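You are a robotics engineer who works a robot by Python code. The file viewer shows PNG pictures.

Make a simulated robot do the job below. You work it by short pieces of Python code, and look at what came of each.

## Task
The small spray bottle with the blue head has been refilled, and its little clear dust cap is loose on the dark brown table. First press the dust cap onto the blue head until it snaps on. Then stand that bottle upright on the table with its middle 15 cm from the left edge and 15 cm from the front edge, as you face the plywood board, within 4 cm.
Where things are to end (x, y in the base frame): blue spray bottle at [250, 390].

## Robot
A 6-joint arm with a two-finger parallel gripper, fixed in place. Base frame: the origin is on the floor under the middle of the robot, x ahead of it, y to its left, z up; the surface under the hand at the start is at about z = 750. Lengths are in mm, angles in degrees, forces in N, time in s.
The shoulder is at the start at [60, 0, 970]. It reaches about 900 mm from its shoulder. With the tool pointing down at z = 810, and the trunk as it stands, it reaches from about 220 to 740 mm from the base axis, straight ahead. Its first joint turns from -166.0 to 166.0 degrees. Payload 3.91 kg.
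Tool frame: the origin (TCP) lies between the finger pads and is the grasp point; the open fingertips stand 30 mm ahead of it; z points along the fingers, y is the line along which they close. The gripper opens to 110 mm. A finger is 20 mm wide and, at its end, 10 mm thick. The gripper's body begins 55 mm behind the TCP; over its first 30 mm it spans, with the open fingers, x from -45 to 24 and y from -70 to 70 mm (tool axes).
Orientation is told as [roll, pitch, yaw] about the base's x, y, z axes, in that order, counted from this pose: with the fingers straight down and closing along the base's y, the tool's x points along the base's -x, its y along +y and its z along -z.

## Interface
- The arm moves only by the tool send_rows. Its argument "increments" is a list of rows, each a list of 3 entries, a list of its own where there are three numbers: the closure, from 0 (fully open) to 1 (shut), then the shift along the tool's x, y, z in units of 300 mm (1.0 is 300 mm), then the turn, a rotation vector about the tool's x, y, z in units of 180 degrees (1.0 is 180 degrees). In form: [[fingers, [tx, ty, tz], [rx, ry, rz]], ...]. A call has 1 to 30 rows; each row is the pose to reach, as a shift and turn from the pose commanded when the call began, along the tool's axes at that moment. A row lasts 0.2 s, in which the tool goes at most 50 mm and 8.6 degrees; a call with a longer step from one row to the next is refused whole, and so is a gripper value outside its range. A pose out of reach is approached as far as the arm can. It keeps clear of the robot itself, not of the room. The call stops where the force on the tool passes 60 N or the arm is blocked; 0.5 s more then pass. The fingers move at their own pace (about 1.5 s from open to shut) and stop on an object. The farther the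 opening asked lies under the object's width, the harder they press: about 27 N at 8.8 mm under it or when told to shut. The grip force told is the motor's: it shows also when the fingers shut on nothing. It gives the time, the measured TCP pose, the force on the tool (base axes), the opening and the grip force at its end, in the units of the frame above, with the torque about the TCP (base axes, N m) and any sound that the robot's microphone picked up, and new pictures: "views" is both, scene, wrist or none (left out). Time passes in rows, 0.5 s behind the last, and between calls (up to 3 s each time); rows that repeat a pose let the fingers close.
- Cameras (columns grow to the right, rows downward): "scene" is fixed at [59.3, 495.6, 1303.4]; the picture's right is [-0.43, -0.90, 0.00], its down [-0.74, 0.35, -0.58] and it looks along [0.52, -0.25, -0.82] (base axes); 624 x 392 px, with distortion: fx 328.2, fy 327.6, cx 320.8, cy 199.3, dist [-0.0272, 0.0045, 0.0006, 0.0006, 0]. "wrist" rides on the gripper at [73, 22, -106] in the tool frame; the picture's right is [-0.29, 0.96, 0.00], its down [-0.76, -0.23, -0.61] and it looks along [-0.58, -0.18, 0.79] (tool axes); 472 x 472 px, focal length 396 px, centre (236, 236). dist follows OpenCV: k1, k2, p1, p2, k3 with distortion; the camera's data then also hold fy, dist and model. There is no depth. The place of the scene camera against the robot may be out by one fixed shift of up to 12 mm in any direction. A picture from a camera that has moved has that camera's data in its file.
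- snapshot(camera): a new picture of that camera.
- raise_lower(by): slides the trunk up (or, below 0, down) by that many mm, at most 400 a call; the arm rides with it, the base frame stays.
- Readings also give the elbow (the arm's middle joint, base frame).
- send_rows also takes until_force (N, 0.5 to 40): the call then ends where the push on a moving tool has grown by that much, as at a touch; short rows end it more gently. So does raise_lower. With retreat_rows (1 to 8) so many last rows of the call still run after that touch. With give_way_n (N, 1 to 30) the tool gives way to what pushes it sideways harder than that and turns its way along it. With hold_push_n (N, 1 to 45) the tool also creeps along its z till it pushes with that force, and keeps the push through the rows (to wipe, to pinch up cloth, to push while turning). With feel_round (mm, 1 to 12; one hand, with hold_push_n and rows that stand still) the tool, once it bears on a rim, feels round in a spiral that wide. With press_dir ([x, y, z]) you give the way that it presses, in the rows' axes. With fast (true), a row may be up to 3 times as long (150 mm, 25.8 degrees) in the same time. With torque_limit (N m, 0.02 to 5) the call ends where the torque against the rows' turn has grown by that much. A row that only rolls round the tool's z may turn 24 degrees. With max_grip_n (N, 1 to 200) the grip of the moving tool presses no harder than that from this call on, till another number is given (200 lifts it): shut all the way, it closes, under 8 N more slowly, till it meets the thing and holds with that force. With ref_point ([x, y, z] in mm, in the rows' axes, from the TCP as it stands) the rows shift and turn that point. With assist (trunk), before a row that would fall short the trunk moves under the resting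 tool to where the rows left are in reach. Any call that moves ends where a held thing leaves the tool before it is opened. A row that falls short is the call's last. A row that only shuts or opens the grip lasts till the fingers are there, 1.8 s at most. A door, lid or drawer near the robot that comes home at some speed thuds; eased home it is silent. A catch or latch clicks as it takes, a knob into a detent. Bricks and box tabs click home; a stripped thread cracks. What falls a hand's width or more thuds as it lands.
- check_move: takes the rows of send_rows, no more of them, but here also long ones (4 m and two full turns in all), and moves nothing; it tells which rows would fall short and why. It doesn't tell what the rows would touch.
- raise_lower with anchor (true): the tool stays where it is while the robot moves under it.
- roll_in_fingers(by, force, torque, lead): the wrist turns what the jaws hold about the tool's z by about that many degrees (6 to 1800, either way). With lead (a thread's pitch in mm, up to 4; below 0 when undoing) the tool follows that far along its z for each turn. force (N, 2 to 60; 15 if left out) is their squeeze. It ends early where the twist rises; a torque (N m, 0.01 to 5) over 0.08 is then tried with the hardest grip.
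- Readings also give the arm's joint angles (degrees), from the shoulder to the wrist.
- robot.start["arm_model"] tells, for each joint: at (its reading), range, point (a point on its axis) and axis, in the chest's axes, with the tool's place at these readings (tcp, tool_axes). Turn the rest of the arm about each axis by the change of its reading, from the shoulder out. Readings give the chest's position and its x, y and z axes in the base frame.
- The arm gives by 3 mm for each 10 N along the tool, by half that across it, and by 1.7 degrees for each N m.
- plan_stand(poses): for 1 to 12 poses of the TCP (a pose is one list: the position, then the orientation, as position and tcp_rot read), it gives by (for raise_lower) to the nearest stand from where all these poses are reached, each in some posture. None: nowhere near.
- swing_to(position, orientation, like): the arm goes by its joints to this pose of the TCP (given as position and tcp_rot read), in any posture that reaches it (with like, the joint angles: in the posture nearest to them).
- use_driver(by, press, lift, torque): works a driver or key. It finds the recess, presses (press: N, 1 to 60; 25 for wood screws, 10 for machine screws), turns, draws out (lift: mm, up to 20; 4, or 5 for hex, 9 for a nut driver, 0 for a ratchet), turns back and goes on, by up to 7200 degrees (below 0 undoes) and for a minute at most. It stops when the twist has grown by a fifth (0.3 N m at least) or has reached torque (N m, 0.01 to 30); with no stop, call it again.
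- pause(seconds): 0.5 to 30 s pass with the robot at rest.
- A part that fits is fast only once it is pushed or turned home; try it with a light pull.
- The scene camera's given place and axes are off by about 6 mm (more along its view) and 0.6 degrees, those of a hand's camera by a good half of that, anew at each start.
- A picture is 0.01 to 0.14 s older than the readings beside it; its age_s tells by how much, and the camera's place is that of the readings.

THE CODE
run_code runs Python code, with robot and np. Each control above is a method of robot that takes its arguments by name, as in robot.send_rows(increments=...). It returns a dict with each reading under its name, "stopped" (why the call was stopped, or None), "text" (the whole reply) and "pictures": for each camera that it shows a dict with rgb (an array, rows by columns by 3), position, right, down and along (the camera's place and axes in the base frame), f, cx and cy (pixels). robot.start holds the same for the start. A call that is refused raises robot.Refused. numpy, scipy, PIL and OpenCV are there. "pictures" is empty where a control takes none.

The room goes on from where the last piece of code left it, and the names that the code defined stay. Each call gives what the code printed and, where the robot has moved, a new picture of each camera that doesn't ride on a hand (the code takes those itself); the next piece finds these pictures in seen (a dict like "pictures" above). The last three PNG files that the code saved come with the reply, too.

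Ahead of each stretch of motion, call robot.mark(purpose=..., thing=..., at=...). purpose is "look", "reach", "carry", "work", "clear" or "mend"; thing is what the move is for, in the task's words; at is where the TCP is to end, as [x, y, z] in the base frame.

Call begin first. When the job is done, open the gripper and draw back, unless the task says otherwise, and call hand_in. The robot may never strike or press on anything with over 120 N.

Request:
begin()

```text
The code runs in /workdir/runs/start0.
time: 0.0
position: [356.2, 350.5, 1019.4]
tcp_rot: [-0.1, 0.0, 0.0]
ft_force: [-0.2, 0.5, 0.8]
ft_torque: [0.01, 0.0, -0.01]
grip_width: 110.0
grip_force: 0.1
joint angles: [-49.7, 25.8, 0.0, 73.8, 0.0, 80.3, 49.6]
elbow: [146.4, 100.9, 1309.8]
trunk travel left (down, up): [-410.0, 180.0]
chest position: [1.0, 1.1, 970.6]
chest axes: [[1.0, 0.0004, -0.0003], [-0.0004, 1.0, -0.0012], [0.0003, 0.0012, 1.0]]
at 0 s; pictures: scene
```

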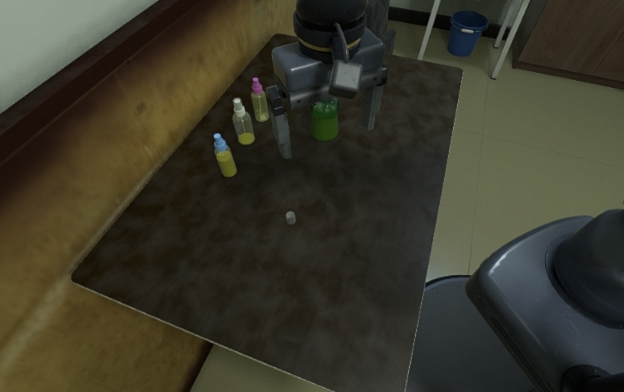

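```python
import cv2, json
from PIL import Image
st = robot.start
print({k:(v if k not in('pictures',) else list(v.keys())) for k,v in st.items()})
s = robot.snapshot(camera='scene')
w = robot.snapshot(camera='wrist')
ps = s['pictures']['scene']; pw = w['pictures']['wrist']
print({k:v for k,v in ps.items() if k!='rgb'})
print({k:v for k,v in pw.items() if k!='rgb'})
def save(img,name,box=None,scale=1):
    a = np.asarray(img).astype(np.uint8)
    if box: a=a[box[1]:box[3],box[0]:box[2]]
    a=cv2.resize(a,None,fx=scale,fy=scale,interpolation=cv2.INTER_CUBIC)
    Image.fromarray(a).save(name)
save(ps['rgb'],'s_full.png',None,2)
save(ps['rgb'],'s_crop.png',(190,60,370,240),5)
save(pw['rgb'],'w.png',None,2)
```

```text
{'stopped': None, 'text': 'time: 0.0\nposition: [356.2, 350.5, 1019.4]\ntcp_rot: [-0.1, 0.0, 0.0]\nft_force: [-0.2, 0.5, 0.8]\nft_torque: [0.01, 0.0, -0.01]\ngrip_width: 110.0\ngrip_force: 0.1\njoint angles: [-49.7, 25.8, 0.0, 73.8, 0.0, 80.3, 49.6]\nelbow: [146.4, 100.9, 1309.8]\ntrunk travel left (down, up): [-410.0, 180.0]\nchest position: [1.0, 1.1, 970.6]\nchest axes: [[1.0, 0.0004, -0.0003], [-0.0004, 1.0, -0.0012], [0.0003, 0.0012, 1.0]]', 'time': 0.0, 'position': [356.2, 350.5, 1019.4], 'tcp_rot': [-0.1, 0.0, 0.0], 'ft_force': [-0.2, 0.5, 0.8], 'ft_torque': [0.01, 0.0, -0.01], 'grip_width': 110.0, 'grip_force': 0.1, 'joint angles': [-49.7, 25.8, 0.0, 73.8, 0.0, 80.3, 49.6], 'elbow': [146.4, 100.9, 1309.8], 'trunk travel left (down, up)': [-410.0, 180.0], 'chest position': [1.0, 1.1, 970.6], 'chest axes': [[1.0, 0.0004, -0.0003], [-0.0004, 1.0, -0.0012], [0.0003, 0.0012, 1.0]], 'pictures': ['scene', 'wrist'], 'arm_model': {'at': [-49.66, 25.83, 0.0, 73.83, -0.01, 80.33, 49.64], 'range': [[-164.0, 164.0], [-84.0, 118.0], [0.0, 0.0], [2.0, 152.0], [-164.0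, 164.0], [-115.0, 115.0], [-172.0, 172.0]], 'point': [[59.7, -1.0, -165.4], [59.7, -1.2, 0.2], [90.4, 35.0, 98.5], [144.7, 98.7, 341.0], [210.1, 175.7, 293.5], [355.9, 347.5, 255.4], [356.0, 347.5, 185.4]], 'axis': [[0.0003, 0.0012, -1.0], [-0.7622, 0.6474, 0.0005], [0.0, 0.0, 0.0], [-0.7622, 0.6474, 0.0005], [0.6383, 0.7515, -0.1668], [-0.7622, 0.6474, 0.0003], [0.0005, 0.0011, -1.0]], 'slides': [False, False, False, False, False, False, False], 'tcp': [356.1, 347.7, 50.4], 'tool_axes': [[-1.0, -0.0002, -0.0005], [-0.0002, 1.0, 0.0011], [0.0005, 0.0011, -1.0]]}}
{'position': array([  59.3,  495.6, 1303.4]), 'right': array([-0.4277, -0.9039,  0.    ]), 'down': array([-0.7373,  0.3488, -0.5785]), 'along': array([ 0.5229, -0.2474, -0.8157]), 'f': 328.2, 'cx': 320.8, 'cy': 199.3, 'fy': 327.6, 'dist': array([-0.0272,  0.0045,  0.0006,  0.0006,  0.    ]), 'model': 'radial', 'age_s': 0.109}
{'position': array([ 284. ,  372.6, 1123.9]), 'right': array([ 2.904e-01,  9.569e-01, -3.000e-04]), 'down': array([ 0.7596, -0.2304,  0.6081]), 'along': array([ 0.5819, -0.1768, -0.7938]), 'f': 395.5, 'cx': 236.0, 'cy': 236.0, 'age_s': 0.106}
at 0 s; pictures: s_full.png, s_crop.png, w.png
```

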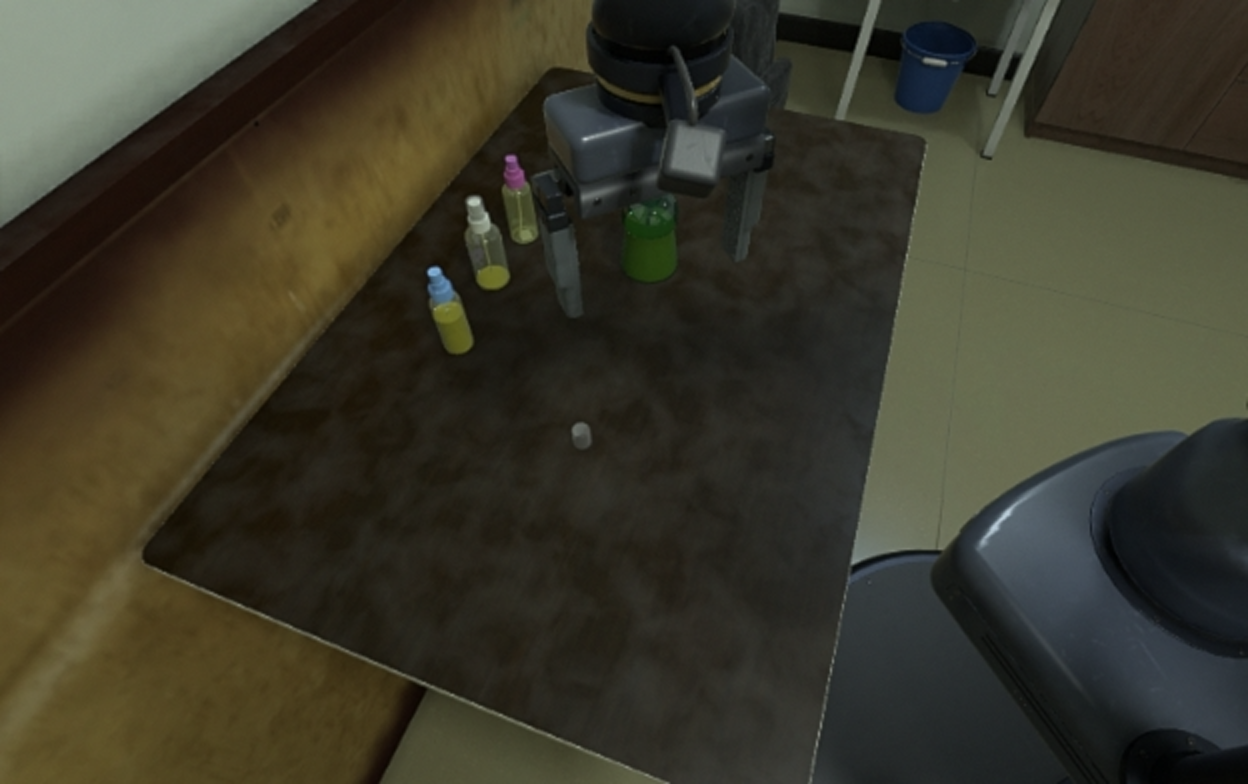

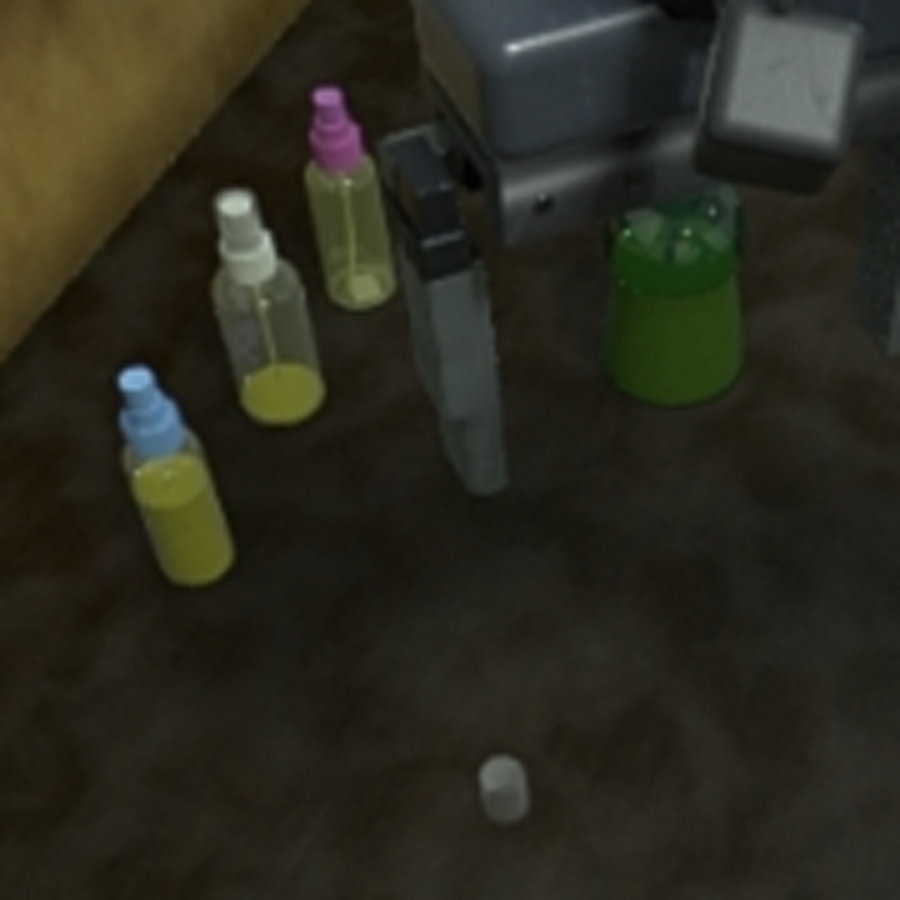

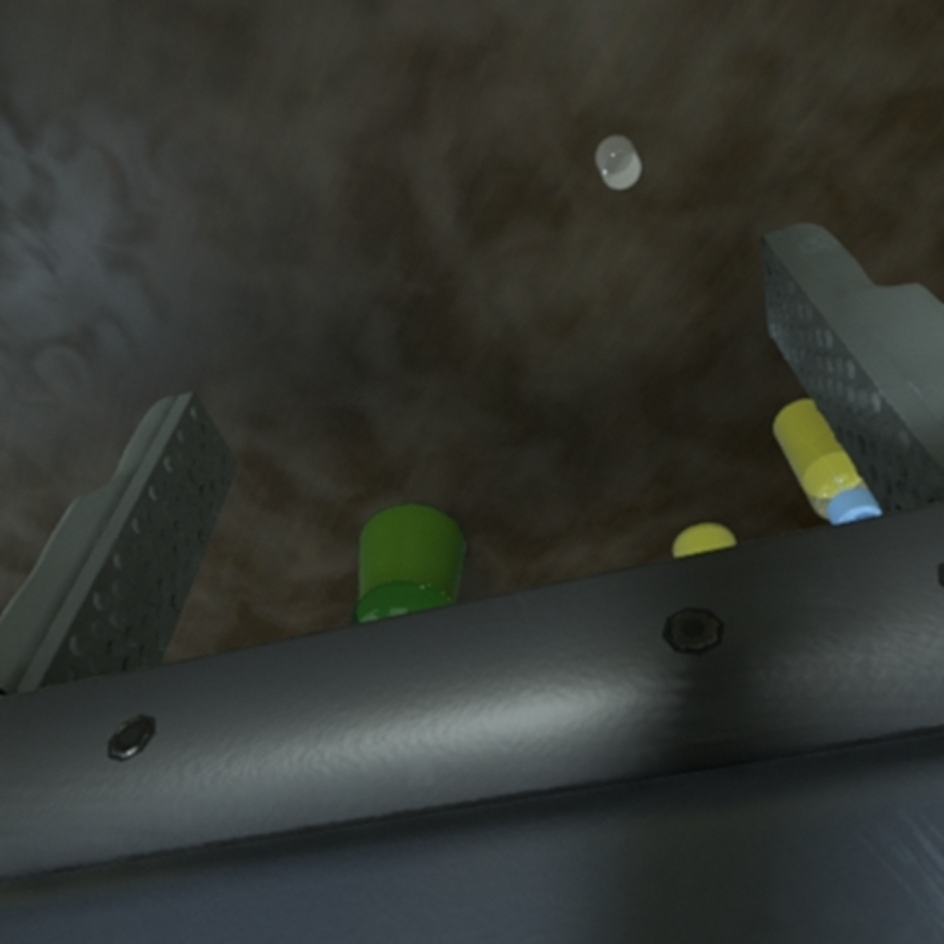

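```python
def ray(p,u,v):
    fy=p.get('fy',p['f'])
    if 'dist' in p and p['dist'] is not None:
        K=np.array([[p['f'],0,p['cx']],[0,fy,p['cy']],[0,0,1]])
        x,y=cv2.undistortPoints(np.array([[[u,v]]],float),K,np.array(p['dist'],float))[0,0]
    else:
        x=(u-p['cx'])/p['f'];y=(v-p['cy'])/fy
    d=np.array(p['along'])+x*np.array(p['right'])+y*np.array(p['down'])
    return np.array(p['position'],float),d/np.linalg.norm(d)
def onz(p,u,v,z):
    o,d=ray(p,u,v); return o+d*(z-o[2])/d[2]
def proj(p,P):
    P=np.atleast_2d(np.array(P,float))-np.array(p['position'])
    R=np.array([p['right'],p['down'],p['along']])
    c=P@R.T
    x=c[:,0]/c[:,2];y=c[:,1]/c[:,2]
    if 'dist' in p and p['dist'] is not None:
        k1,k2,p1,p2,k3=p['dist'];r2=x*x+y*y
        f=1+k1*r2+k2*r2*r2+k3*r2**3
        x,y=x*f+2*p1*x*y+p2*(r2+2*x*x),y*f+p1*(r2+2*y*y)+2*p2*x*y
    return np.stack([p['cx']+p['f']*x,p['cy']+p.get('fy',p['f'])*y],1)
def tri(rs):
    A=np.zeros((3,3));b=np.zeros(3)
    for o,d in rs:
        M=np.eye(3)-np.outer(d,d);A+=M;b+=M@o
    X=np.linalg.solve(A,b)
    return X,[np.linalg.norm(np.cross(X-o,d)) for o,d in rs]
def avg(cam,n=12):
    ims=[];
    for i in range(n):
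        p=robot.snapshot(camera=cam)['pictures'][cam]; ims.append(p['rgb'].astype(float))
    p=dict(p);p['rgb']=np.mean(ims,0);p['sd']=np.std(ims,0).mean();return p
S0=avg('scene');W0=avg('wrist');print(S0['sd'],W0['sd'])
print('cap',tri([ray(S0,290.3,217.5),ray(W0,308.7,80.7)]))
for n,(u,v) in dict(backleft=(70,279),backright=(276,33),frontright=(463.5,68),frontmid=(405,391),left=(333,391),blue=(229,170),white=(246,139),pink=(262,116),green=(325,130)).items():
    print(n,onz(S0,u,v,750).round(1))
def enh(a,g=0.7): return np.clip(255*(np.asarray(a)/255.)**g,0,255)
save(enh(S0['rgb']),'a.png',(275,202,307,234),24)
save(enh(W0['rgb']),'b.png',(285,57,333,105),16)
save(enh(S0['rgb']),'c.png',(198,125,254,185),15)
print(robot.snapshot(camera='scene')['text'])
```

```text
0.7164522868882901 3.240580128164283
cap (array([405.14262614, 403.02972933, 745.54802437]), [np.float64(3.210947888782371), np.float64(3.210947888782386)])
backleft [448.  808.3 750. ]
backright [1081.1  174.5  750. ]
frontright [ 662.3 -251.3  750. ]
frontmid [ 48.2 364.  750. ]
left [ 93.8 459.5 750. ]
blue [573.  477.4 750. ]
white [650.1 413.5 750. ]
pink [711.9 351.6 750. ]
green [597.1 229.8 750. ]
taken
at 0 s; pictures: a.png, b.png, c.png
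```

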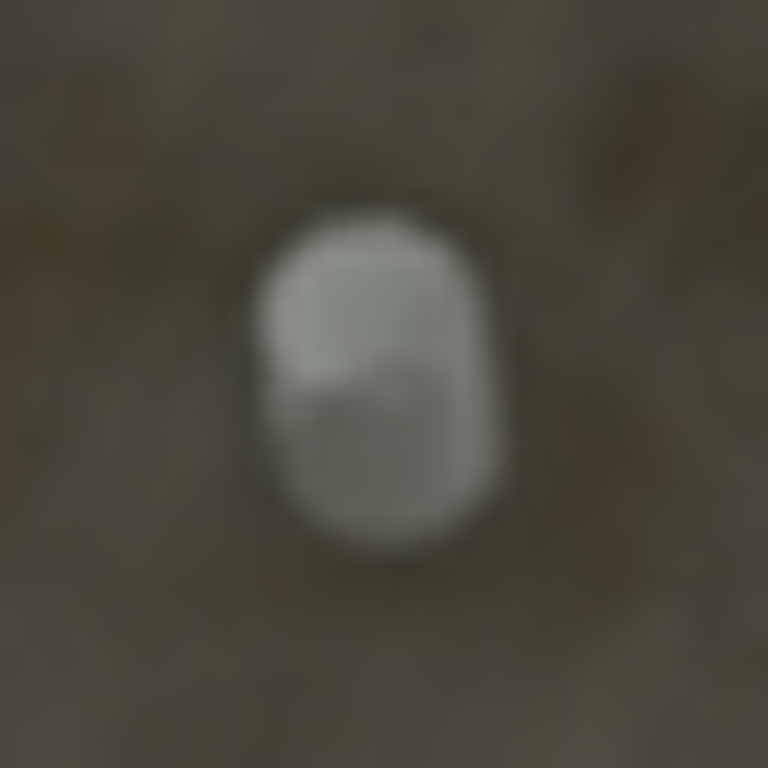

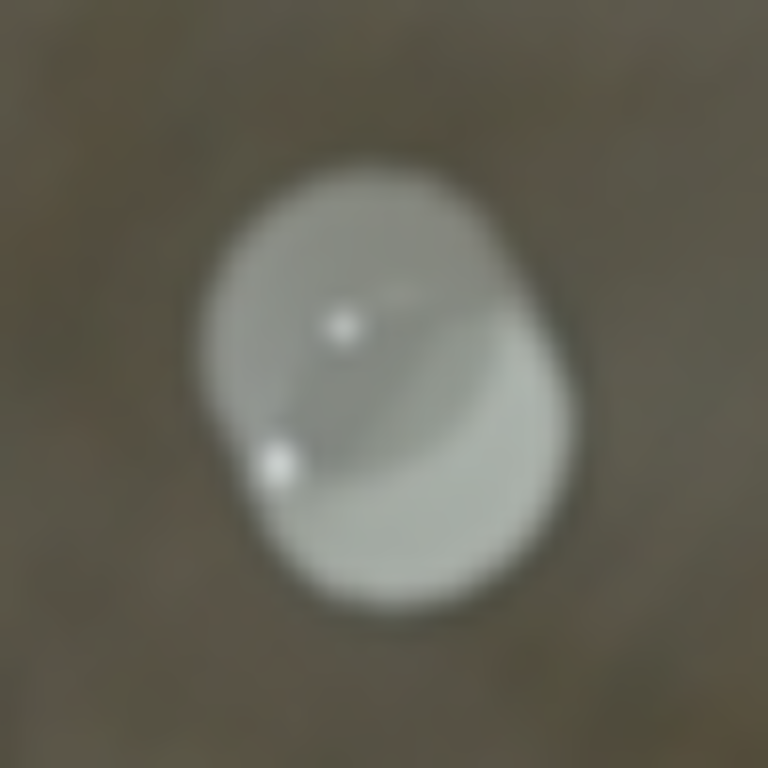

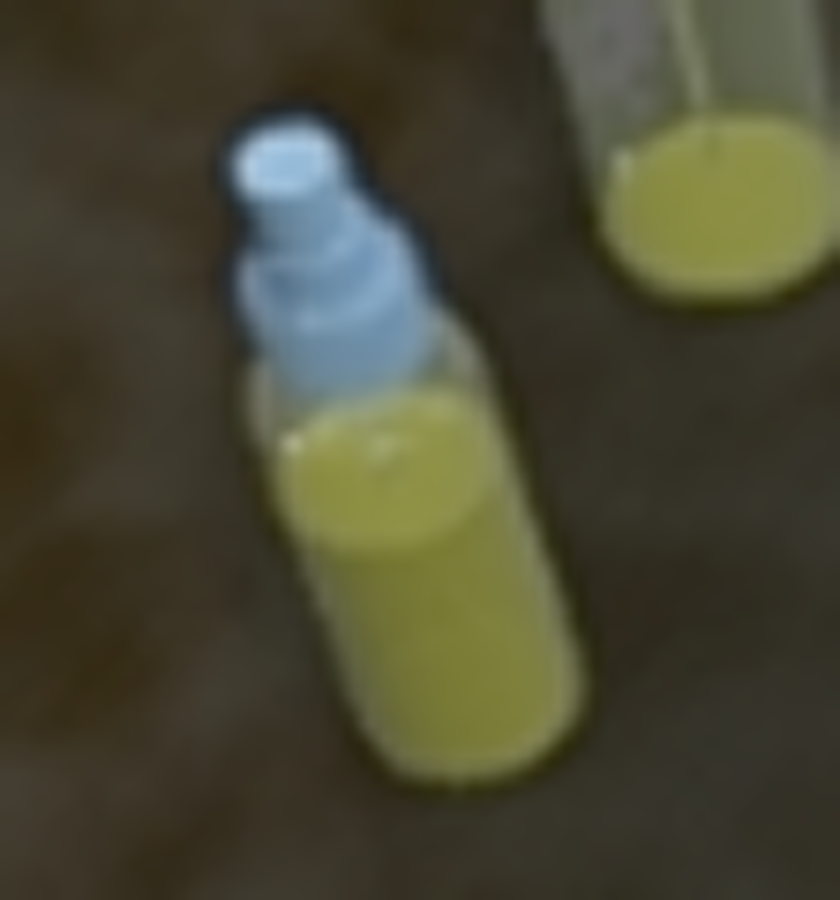

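```python
save(enh(W0['rgb']),'a.png',(375,190,455,270),12)
save(enh(W0['rgb'],0.6),'b.png',None,2)
save(enh(S0['rgb'],0.6),'c.png',None,2)
for z in (740,750,760):
    print(z,'cap base W',onz(W0,285+357/16-.5,57+322/16-.5,z).round(1),'S',onz(S0,275+388/24-.5,202+450/24-.5,z).round(1))
    print(z,'blue base W',onz(W0,400.5,211,z).round(1),'S',onz(S0,198+470/15-.5,125+697/15-.5,z).round(1))
for pitch in (0,-10,-20,-30):
  for yaw in (0,43):
    try:
        r=robot.plan_stand(poses=[[400,405,785,0,pitch,yaw],[575,478,900,0,pitch,yaw],[575,478,820,0,pitch,yaw],[250,390,820,0,pitch,yaw]])
        print(pitch,yaw,r['text'])
    except Exception as e: print(e)
```

```text
740 cap base W [405.1 404.9 740. ] S [399.6 401.7 740. ]
740 blue base W [585.9 481.3 740. ] S [579.7 478.2 740. ]
750 cap base W [402. 404. 750.] S [393.5 403.4 750. ]
750 blue base W [578.1 478.5 750. ] S [570.5 478.5 750. ]
760 cap base W [398.8 403.2 760. ] S [387.5 405.1 760. ]
760 blue base W [570.2 475.7 760. ] S [561.2 478.8 760. ]
0 0 by: None
0 43 by: None
-10 0 by: None
-10 43 by: None
-20 0 by: 100.0
-20 43 by: 0.0
-30 0 by: 0.0
-30 43 by: 0.0
at 0 s; pictures: scene, a.png, b.png, c.png
```

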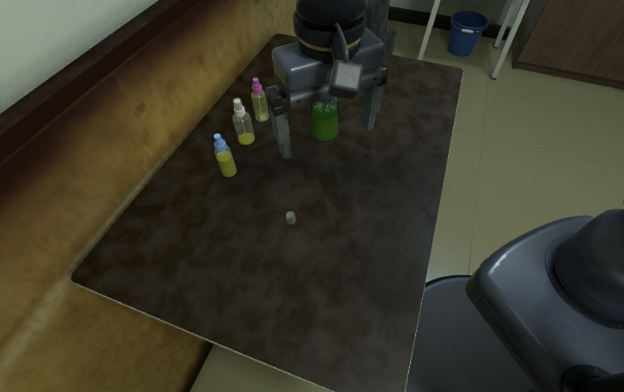

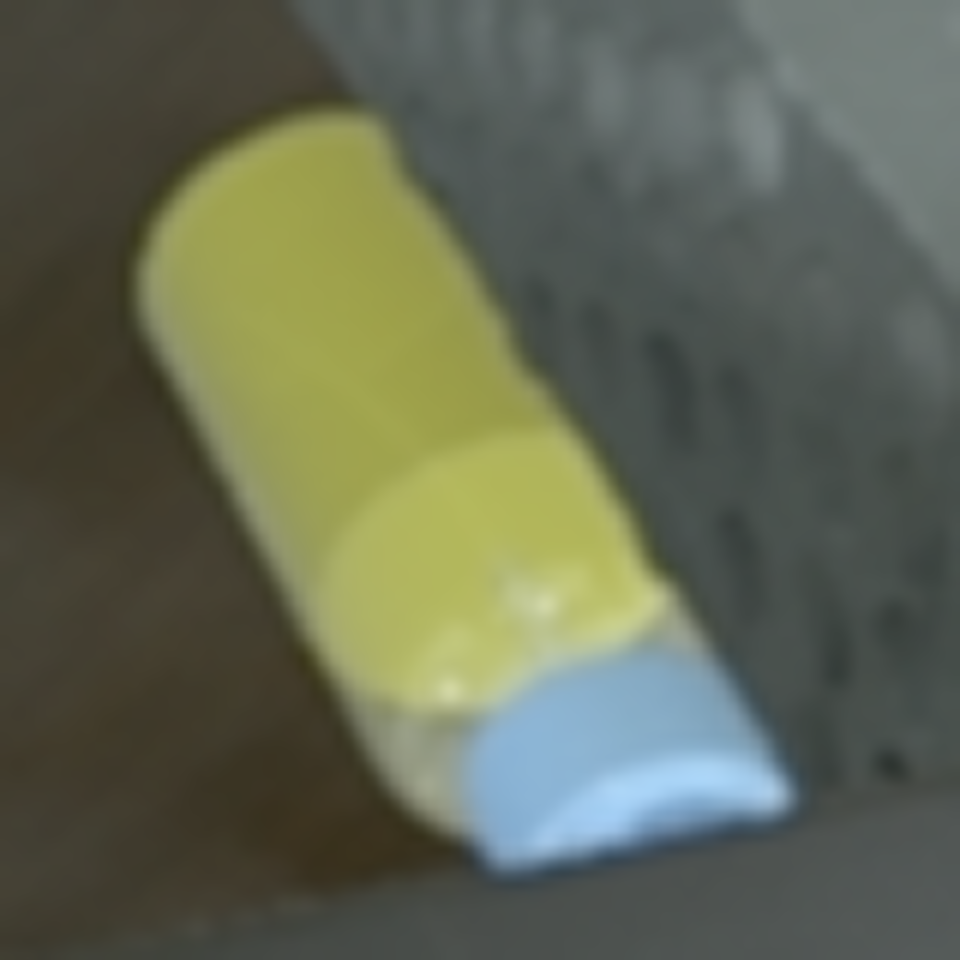

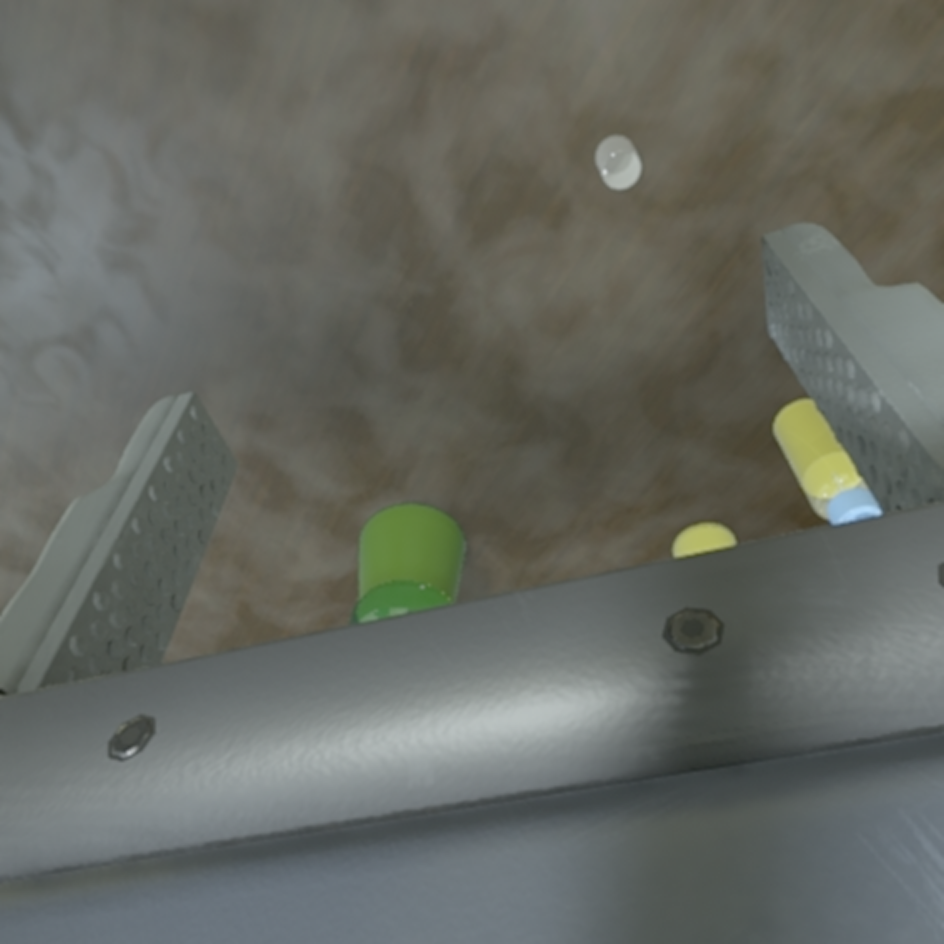

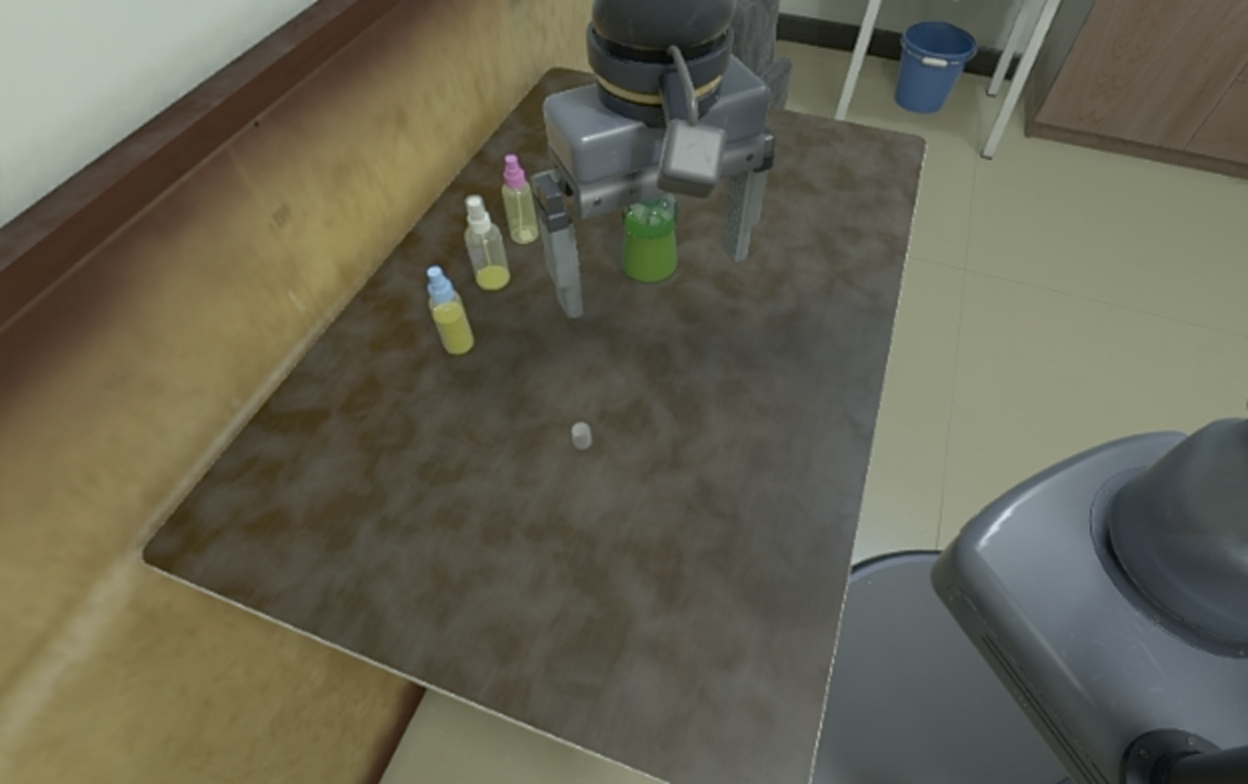

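```python
from scipy.spatial.transform import Rotation as Rot
R0=np.diag([-1.,1,-1])
def RM(rpy): return Rot.from_euler('xyz',rpy,degrees=True).as_matrix()@R0
last=dict(robot.start); grip=0.0
def rows_to(P,rpy=None,g=None,n=None,via=None,vmax=35,wmax=7):
    p0=np.array(last['position']);Ra=RM(last['tcp_rot'])
    Rb=RM(rpy) if rpy is not None else Ra
    rv=Rot.from_matrix(Ra.T@Rb).as_rotvec(degrees=True)
    ctrl=[p0]+[np.array(v,float) for v in (via or [])]+[np.array(P,float)]
    def bez(t):
        c=list(ctrl)
        while len(c)>1: c=[(1-t)*a+t*b for a,b in zip(c[:-1],c[1:])]
        return c[0]
    ts=np.linspace(0,1,200);pts=np.array([bez(t) for t in ts])
    L=np.r_[0,np.cumsum(np.linalg.norm(np.diff(pts,axis=0),axis=1))]+ts*1e-6
    if n is None: n=int(min(30,max(3,np.ceil(1.5*L[-1]/vmax),np.ceil(1.5*np.linalg.norm(rv)/wmax))))
    g1=grip if g is None else g
    rows=[]
    for i in range(1,n+1):
        t=i/n;s=3*t*t-2*t**3
        q=bez(np.interp(s*L[-1],L,ts))
        rows.append([float(grip+(g1-grip)*s),(Ra.T@(q-p0)/300).tolist(),(rv*s/180).tolist()])
    return rows
def send(rows,**k):
    global last,grip
    r=robot.send_rows(increments=rows,**k);last=r;grip=rows[-1][0]
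    print(r['text'].split('elbow')[0], '| stopped:',r['stopped'])
    ex={k:v for k,v in r.items() if k not in robot.start}
    if ex: print(ex)
    return r
views=[]
def look(n=10):
    W=avg('wrist',n);W['tcp']=np.array(last['position']);W['rpy']=np.array(last['tcp_rot']);W['gw']=last['grip_width'];W['q']=last['joint angles']
    S=avg('scene',4);W['S']=S
    views.append(W);return W
W0['tcp']=np.array(last['position']);W0['rpy']=np.array(last['tcp_rot']);W0['gw']=110.;W0['S']=S0;views.append(W0)
ORI=[0,-25,43];RT=RM(ORI);print(RT)
cap=np.array([402,404,766.])
Pg=cap-22*RT[:,2]
P1=Pg-50*RT[:,2]+[0,0,60]
rows=rows_to(P1,ORI,g=0.55)
print(Pg,P1,len(rows),robot.check_move(increments=rows)['text'])
robot.mark(purpose='reach',thing='clear dust cap',at=Pg.round(1).tolist())
send(rows)
W1=look();save(enh(W1['rgb']),'a.png',None,2)
```

```text
[[-0.66283155 -0.68199836  0.30908343]
 [-0.61810042  0.7313537   0.28822496]
 [-0.42261826  0.         -0.90630779]]
[395.20016454 397.65905085 785.93877131] [379.74599303 383.24780278 891.25416067] 11 every row is in reach
time: 3.4
position: [379.8, 382.4, 893.0]
tcp_rot: [0.1, -25.2, 43.0]
ft_force: [0.3, 0.5, 0.1]
ft_torque: [0.0, 0.0, 0.0]
grip_width: 50.6
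grip_force: 0.1
joint angles: [-51.5, 30.1, 0.0, 95.8, -7.2, 29.2, 14.0]
 | stopped: None
{"joints allow a turn about the tool's z of": [160.0, -180.0]}
at 3 s; pictures: scene, a.png
```

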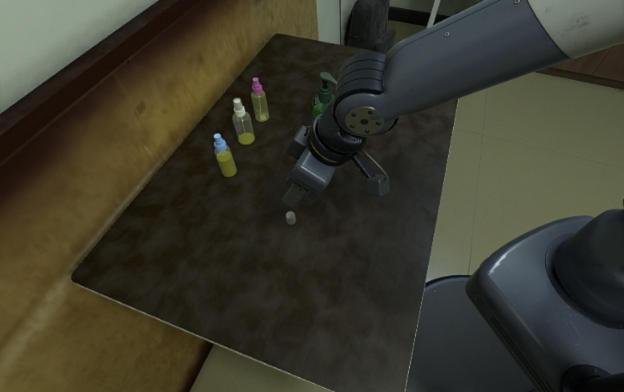

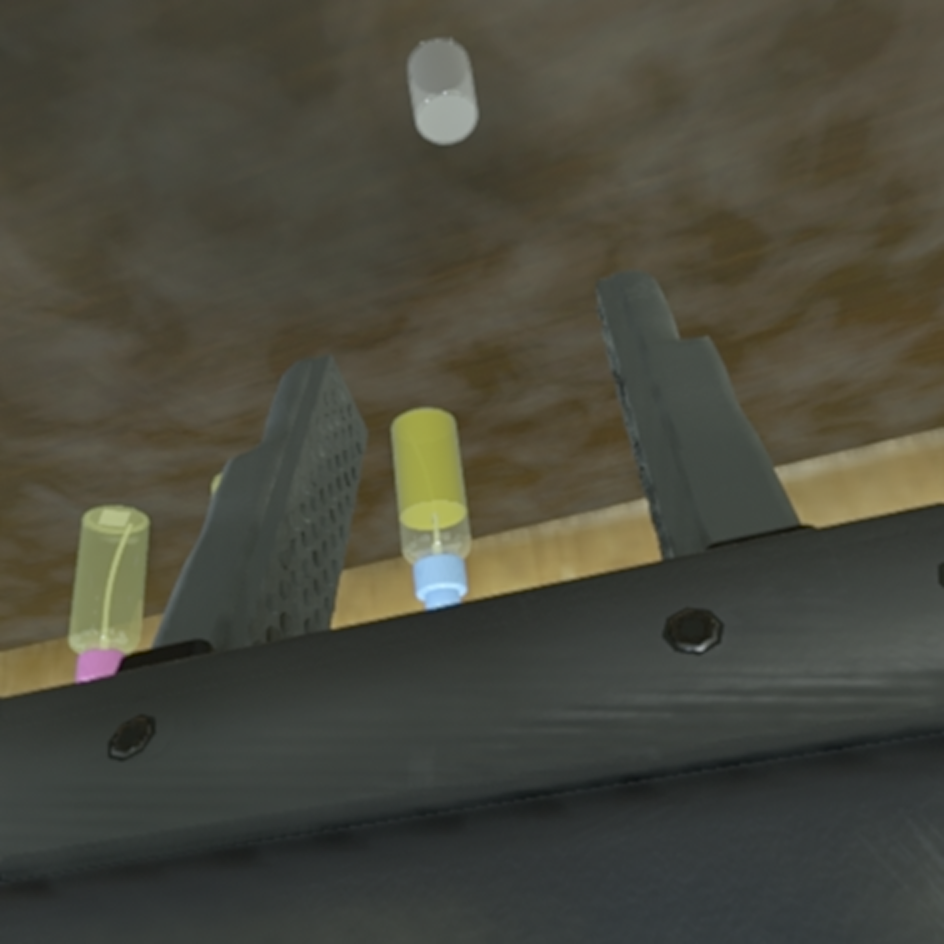

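```python
save(enh(W1['rgb']),'a.png',(190,12,254,80),14)
save(enh(W1['rgb']),'b.png',(170,195,270,315),8)
for W in views:
    R=RM(W['rpy']);print(R.T@(W['position']-W['tcp']),R.T@W['right'],R.T@W['down'],R.T@W['along'])
```

```text
[  72.2          21.91757953 -104.53841259] [-0.2904      0.95689907 -0.00137011] [-0.7596     -0.23146098 -0.60769695] [-0.5819     -0.17541429  0.79410737]
[  73.54712614   22.77589222 -103.75354919] [-2.91131904e-01  9.56647709e-01  6.28511306e-04] [-0.7591101  -0.23057334 -0.60868163] [-0.58231827 -0.17778554  0.79336641]
at 3 s; pictures: a.png, b.png
```

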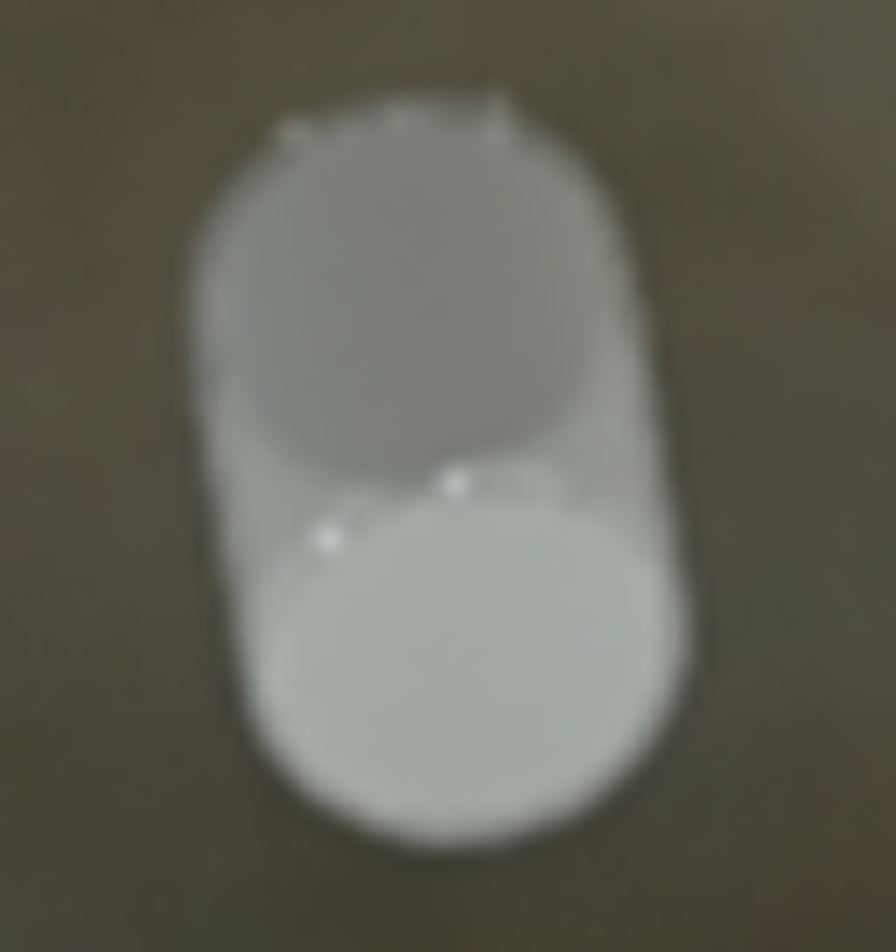

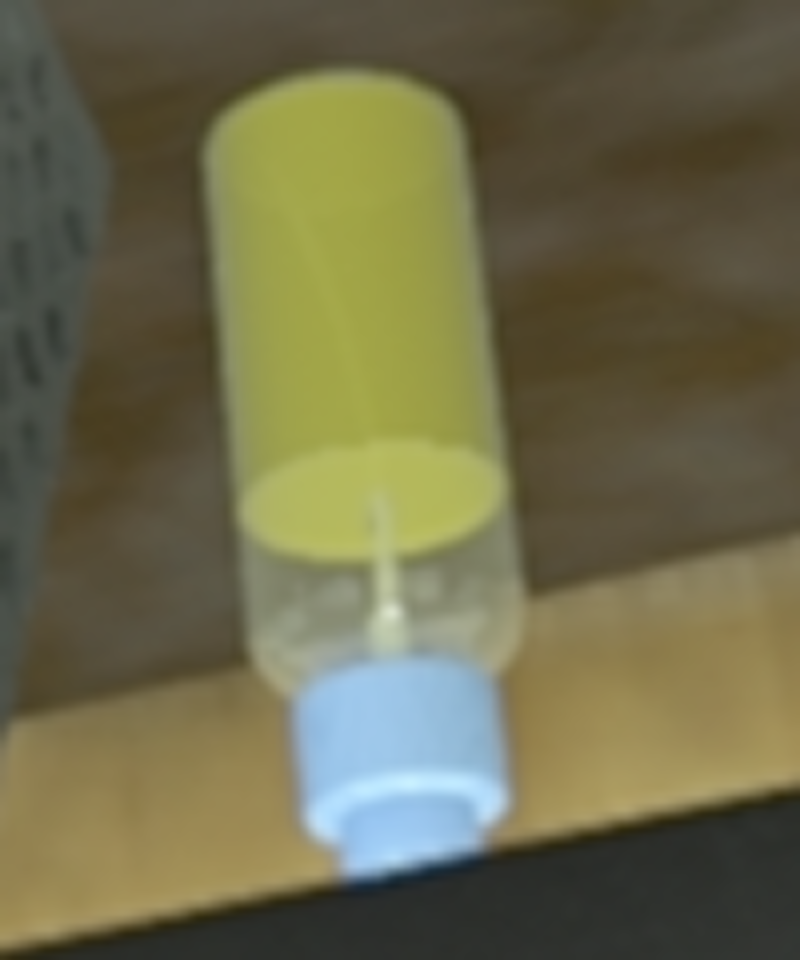

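```python
from scipy import ndimage as ndi, optimize as opt
from scipy.spatial import ConvexHull
def radial_edges(img,c,rmin,rmax,n=72,sign=-1):
    out=[]
    for a in np.linspace(0,2*np.pi,n,endpoint=False):
        rs=np.arange(rmin,rmax,0.1);u=c[0]+rs*np.cos(a);v=c[1]+rs*np.sin(a)
        pr=ndi.map_coordinates(img,[v,u],order=3,mode='nearest')
        g=sign*ndi.gaussian_filter1d(pr,4,order=1);i=np.argmax(g);out.append([u[i],v[i]])
    return np.array(out)
TH=np.linspace(0,2*np.pi,90,endpoint=False)
def circ(x,y,z,r): return np.stack([x+r*np.cos(TH),y+r*np.sin(TH),np.full_like(TH,z)],1)
def hull_d(pts2,q):
    h=ConvexHull(pts2);return (q@h.equations[:,:2].T+h.equations[:,2]).max(1)
e0=radial_edges(W0['rgb'][...,2],(308.7,80.7),8,18)
e1=radial_edges(W1['rgb'][...,2],(221,45.5),12,32)
def res(p,data):
    x,y,z,h,r0,r1=p
    P=np.r_[circ(x,y,z,r0),circ(x,y,z+h,r1)]
    return np.concatenate([hull_d(proj(W,P),e) for W,e in data])
f=opt.least_squares(res,[402,404,750,23,9.5,9],args=([(W0,e0),(W1,e1)],),loss='soft_l1',f_scale=0.3)
print(f.x.round(2),np.std(f.fun))
print('liquid top',tri([ray(W0,375+492/12-.5,190+572/12-.5),ray(W1,170+373/8-.5,195+500/8-.5)]))
print('collar top',tri([ray(W0,375+662/12-.5,190+835/12-.5),ray(W1,170+408/8-.5,195+814/8-.5)]))
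print('base',onz(W1,170+335/8-.5,195+143/8-.5,750))
```

```text
[402.96 404.26 748.09  21.14   8.88   8.58] 0.2668711522117514
liquid top (array([578.82215309, 478.88834545, 797.24559743]), [np.float64(0.5339821807599563), np.float64(0.5339821807597542)])
collar top (array([574.67779248, 477.57269224, 837.22857193]), [np.float64(0.3066979842615298), np.float64(0.30669798426153944)])
base [575.54202172 478.04164211 750.        ]
at 3 s; pictures: none, as the robot has not moved
```

```python
cap=np.array([403,404.3,765.5])
Pg=cap-22*RT[:,2]
P2=Pg-12*RT[:,2]+[0,0,16]
robot.mark(purpose='reach',thing='clear dust cap',at=Pg.round(1).tolist())
send(rows_to(P2,ORI,g=0.66,vmax=25))
print(P2)
W2=look();save(enh(W2['rgb']),'a.png',None,2)
W=W2;R=RM(W['rpy']);print(R.T@(W['position']-W['tcp']),R.T@W['right'],R.T@W['down'],R.T@W['along'])
save(enh(W2['S']['rgb']),'b.png',(255,170,335,240),12)
```

```text
time: 4.8
position: [393.2, 394.1, 810.7]
tcp_rot: [0.0, -25.0, 43.0]
ft_force: [0.3, -0.4, -0.1]
ft_torque: [-0.02, 0.03, 0.02]
grip_width: 38.4
grip_force: 0.0
joint angles: [-51.1, 41.6, 0.0, 95.0, -10.6, 18.9, 17.4]
 | stopped: None
{"joints allow a turn about the tool's z of": [150.0, -190.0]}
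[392.49116338 394.50035131 812.31446476]
[  75.20967175   22.15506365 -106.56973505] [-2.91955417e-01  9.56428841e-01  5.35900494e-04] [-0.75883806 -0.23133202 -0.6087349 ] [-0.5821622  -0.1781657   0.79336445]
at 5 s; pictures: scene, a.png, b.png
```

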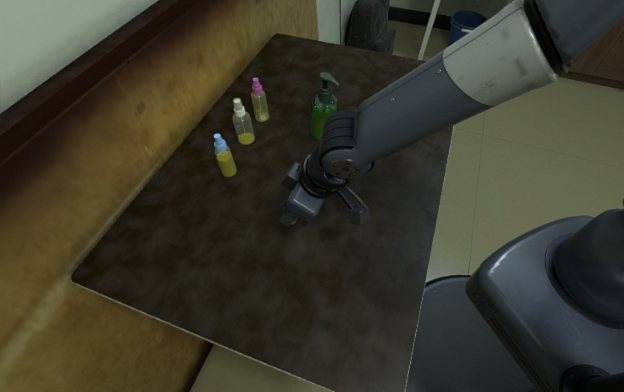

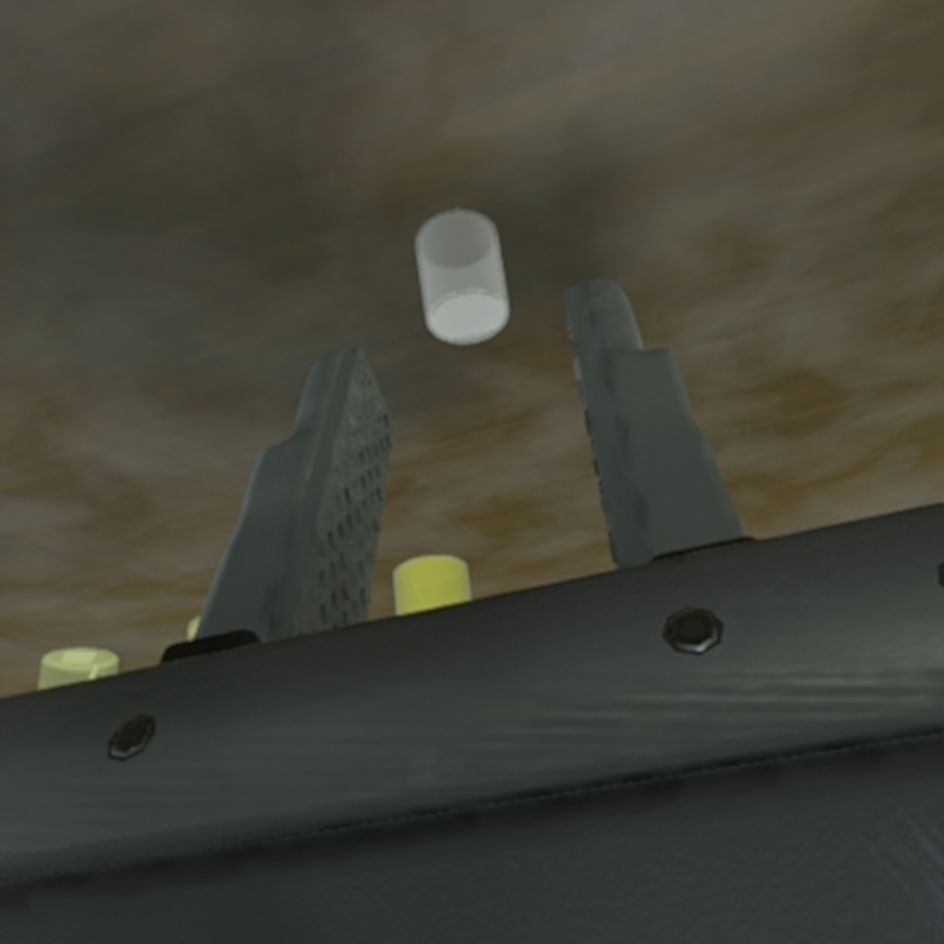

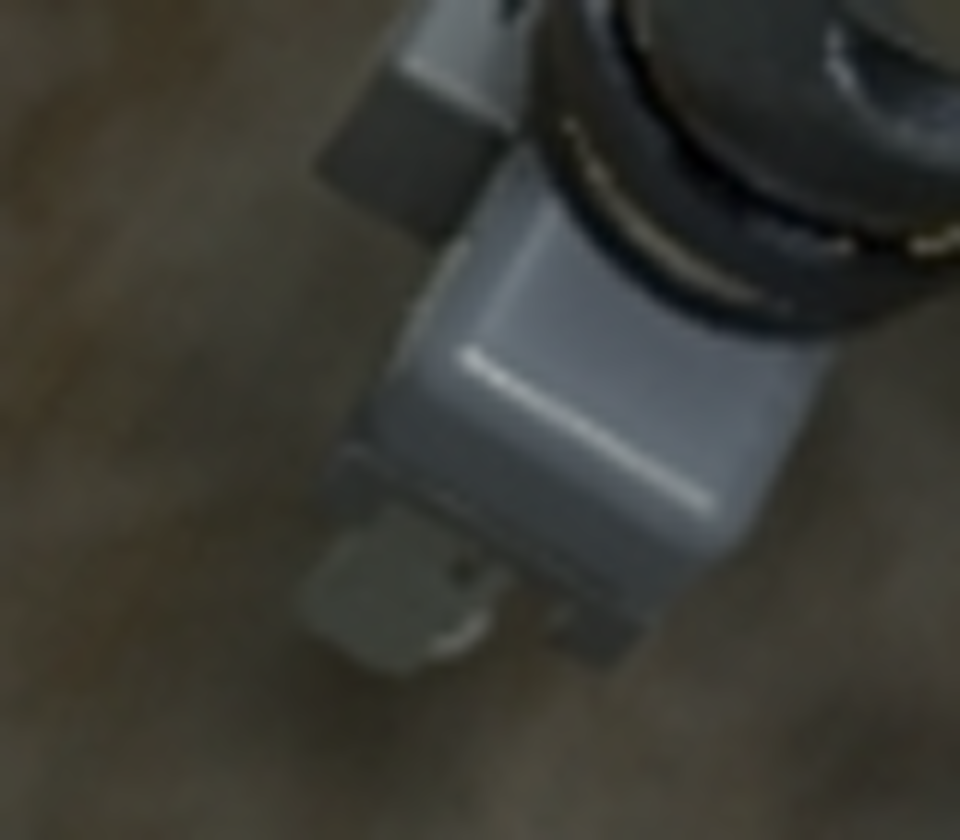

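```python
CT=np.array([73,22,-106.])
CA=np.mean([RM(W['rpy']).T@np.array([W['right'],W['down'],W['along']]).T for W in views],0)
u_,_,v_=np.linalg.svd(CA);CA=u_@v_;print(CA)
def tool_from_cam(W):
    R=np.array([W['right'],W['down'],W['along']]).T@CA.T
    return W['position']-R@CT,R
for W in views:
    p,R=tool_from_cam(W);print(p.round(2),W['tcp'],Rot.from_matrix(R@R0).as_euler('xyz',degrees=True).round(2))
print(P1-W0['tcp'],tool_from_cam(W1)[0]-tool_from_cam(W0)[0])
print(P2-W1['tcp'],tool_from_cam(W2)[0]-tool_from_cam(W1)[0])
e2=radial_edges(W2['rgb'][...,2],(231,138),16,40)
f=opt.least_squares(res,[402,404,750,23,9.5,9],args=([(W0,e0),(W1,e1),(W2,e2)],),loss='soft_l1',f_scale=0.3)
print(f.x.round(2),np.std(f.fun))
TC=dict(position=CT,right=CA[:,0],down=CA[:,1],along=CA[:,2],f=395.5,cx=236,cy=236)
def overlay(W,polys,name,box,sc,g=0.7):
    a=enh(W['rgb'],g).astype(np.uint8)[box[1]:box[3],box[0]:box[2]]
    a=np.ascontiguousarray(cv2.resize(a,None,fx=sc,fy=sc,interpolation=cv2.INTER_CUBIC))
    for q in polys:
        q=((q-np.array(box[:2])+.5)*sc-.5)
        cv2.polylines(a,[np.round(q*16).astype(np.int32)],True,(255,0,0),1,cv2.LINE_AA,4)
    Image.fromarray(a).save(name)
def pads(w): return [proj(TC,[[10,s*w/2,30],[-10,s*w/2,30],[-10,s*w/2,-25],[10,s*w/2,-25]]) for s in(1,-1)]
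x,y,z,h,r0,r1=f.x
overlay(W2,pads(38.4)+[proj(W2,circ(x,y,z,r0)),proj(W2,circ(x,y,z+h,r1))],'a.png',(110,90,360,330),4)
overlay(W0,pads(110),'b.png',(0,90,472,360),3)
```

```text
[[-2.91175144e-01 -7.59207271e-01 -5.82083633e-01]
 [ 9.56669761e-01 -2.31120321e-01 -1.77105524e-01]
 [-7.15540963e-05 -6.08430536e-01  7.93607130e-01]]
[ 356.97  350.64 1017.88] [ 356.2  350.5 1019.4] [-0.01  0.02  0.05]
[379.68 383.23 890.78] [379.8 382.4 893. ] [  0.05 -25.21  43.  ]
[391.55 392.58 810.32] [393.2 394.1 810.7] [-2.000e-02 -2.501e+01  4.295e+01]
[  23.54599303   32.74780278 -128.14583933] [  22.70409871   32.59141689 -127.0999983 ]
[ 12.69116338  12.10035131 -80.68553524] [ 11.86742238   9.35291986 -80.46104889]
[403.48 403.99 748.05  21.78   9.02   8.26] 1.0775339867271656
at 5 s; pictures: a.png, b.png
```

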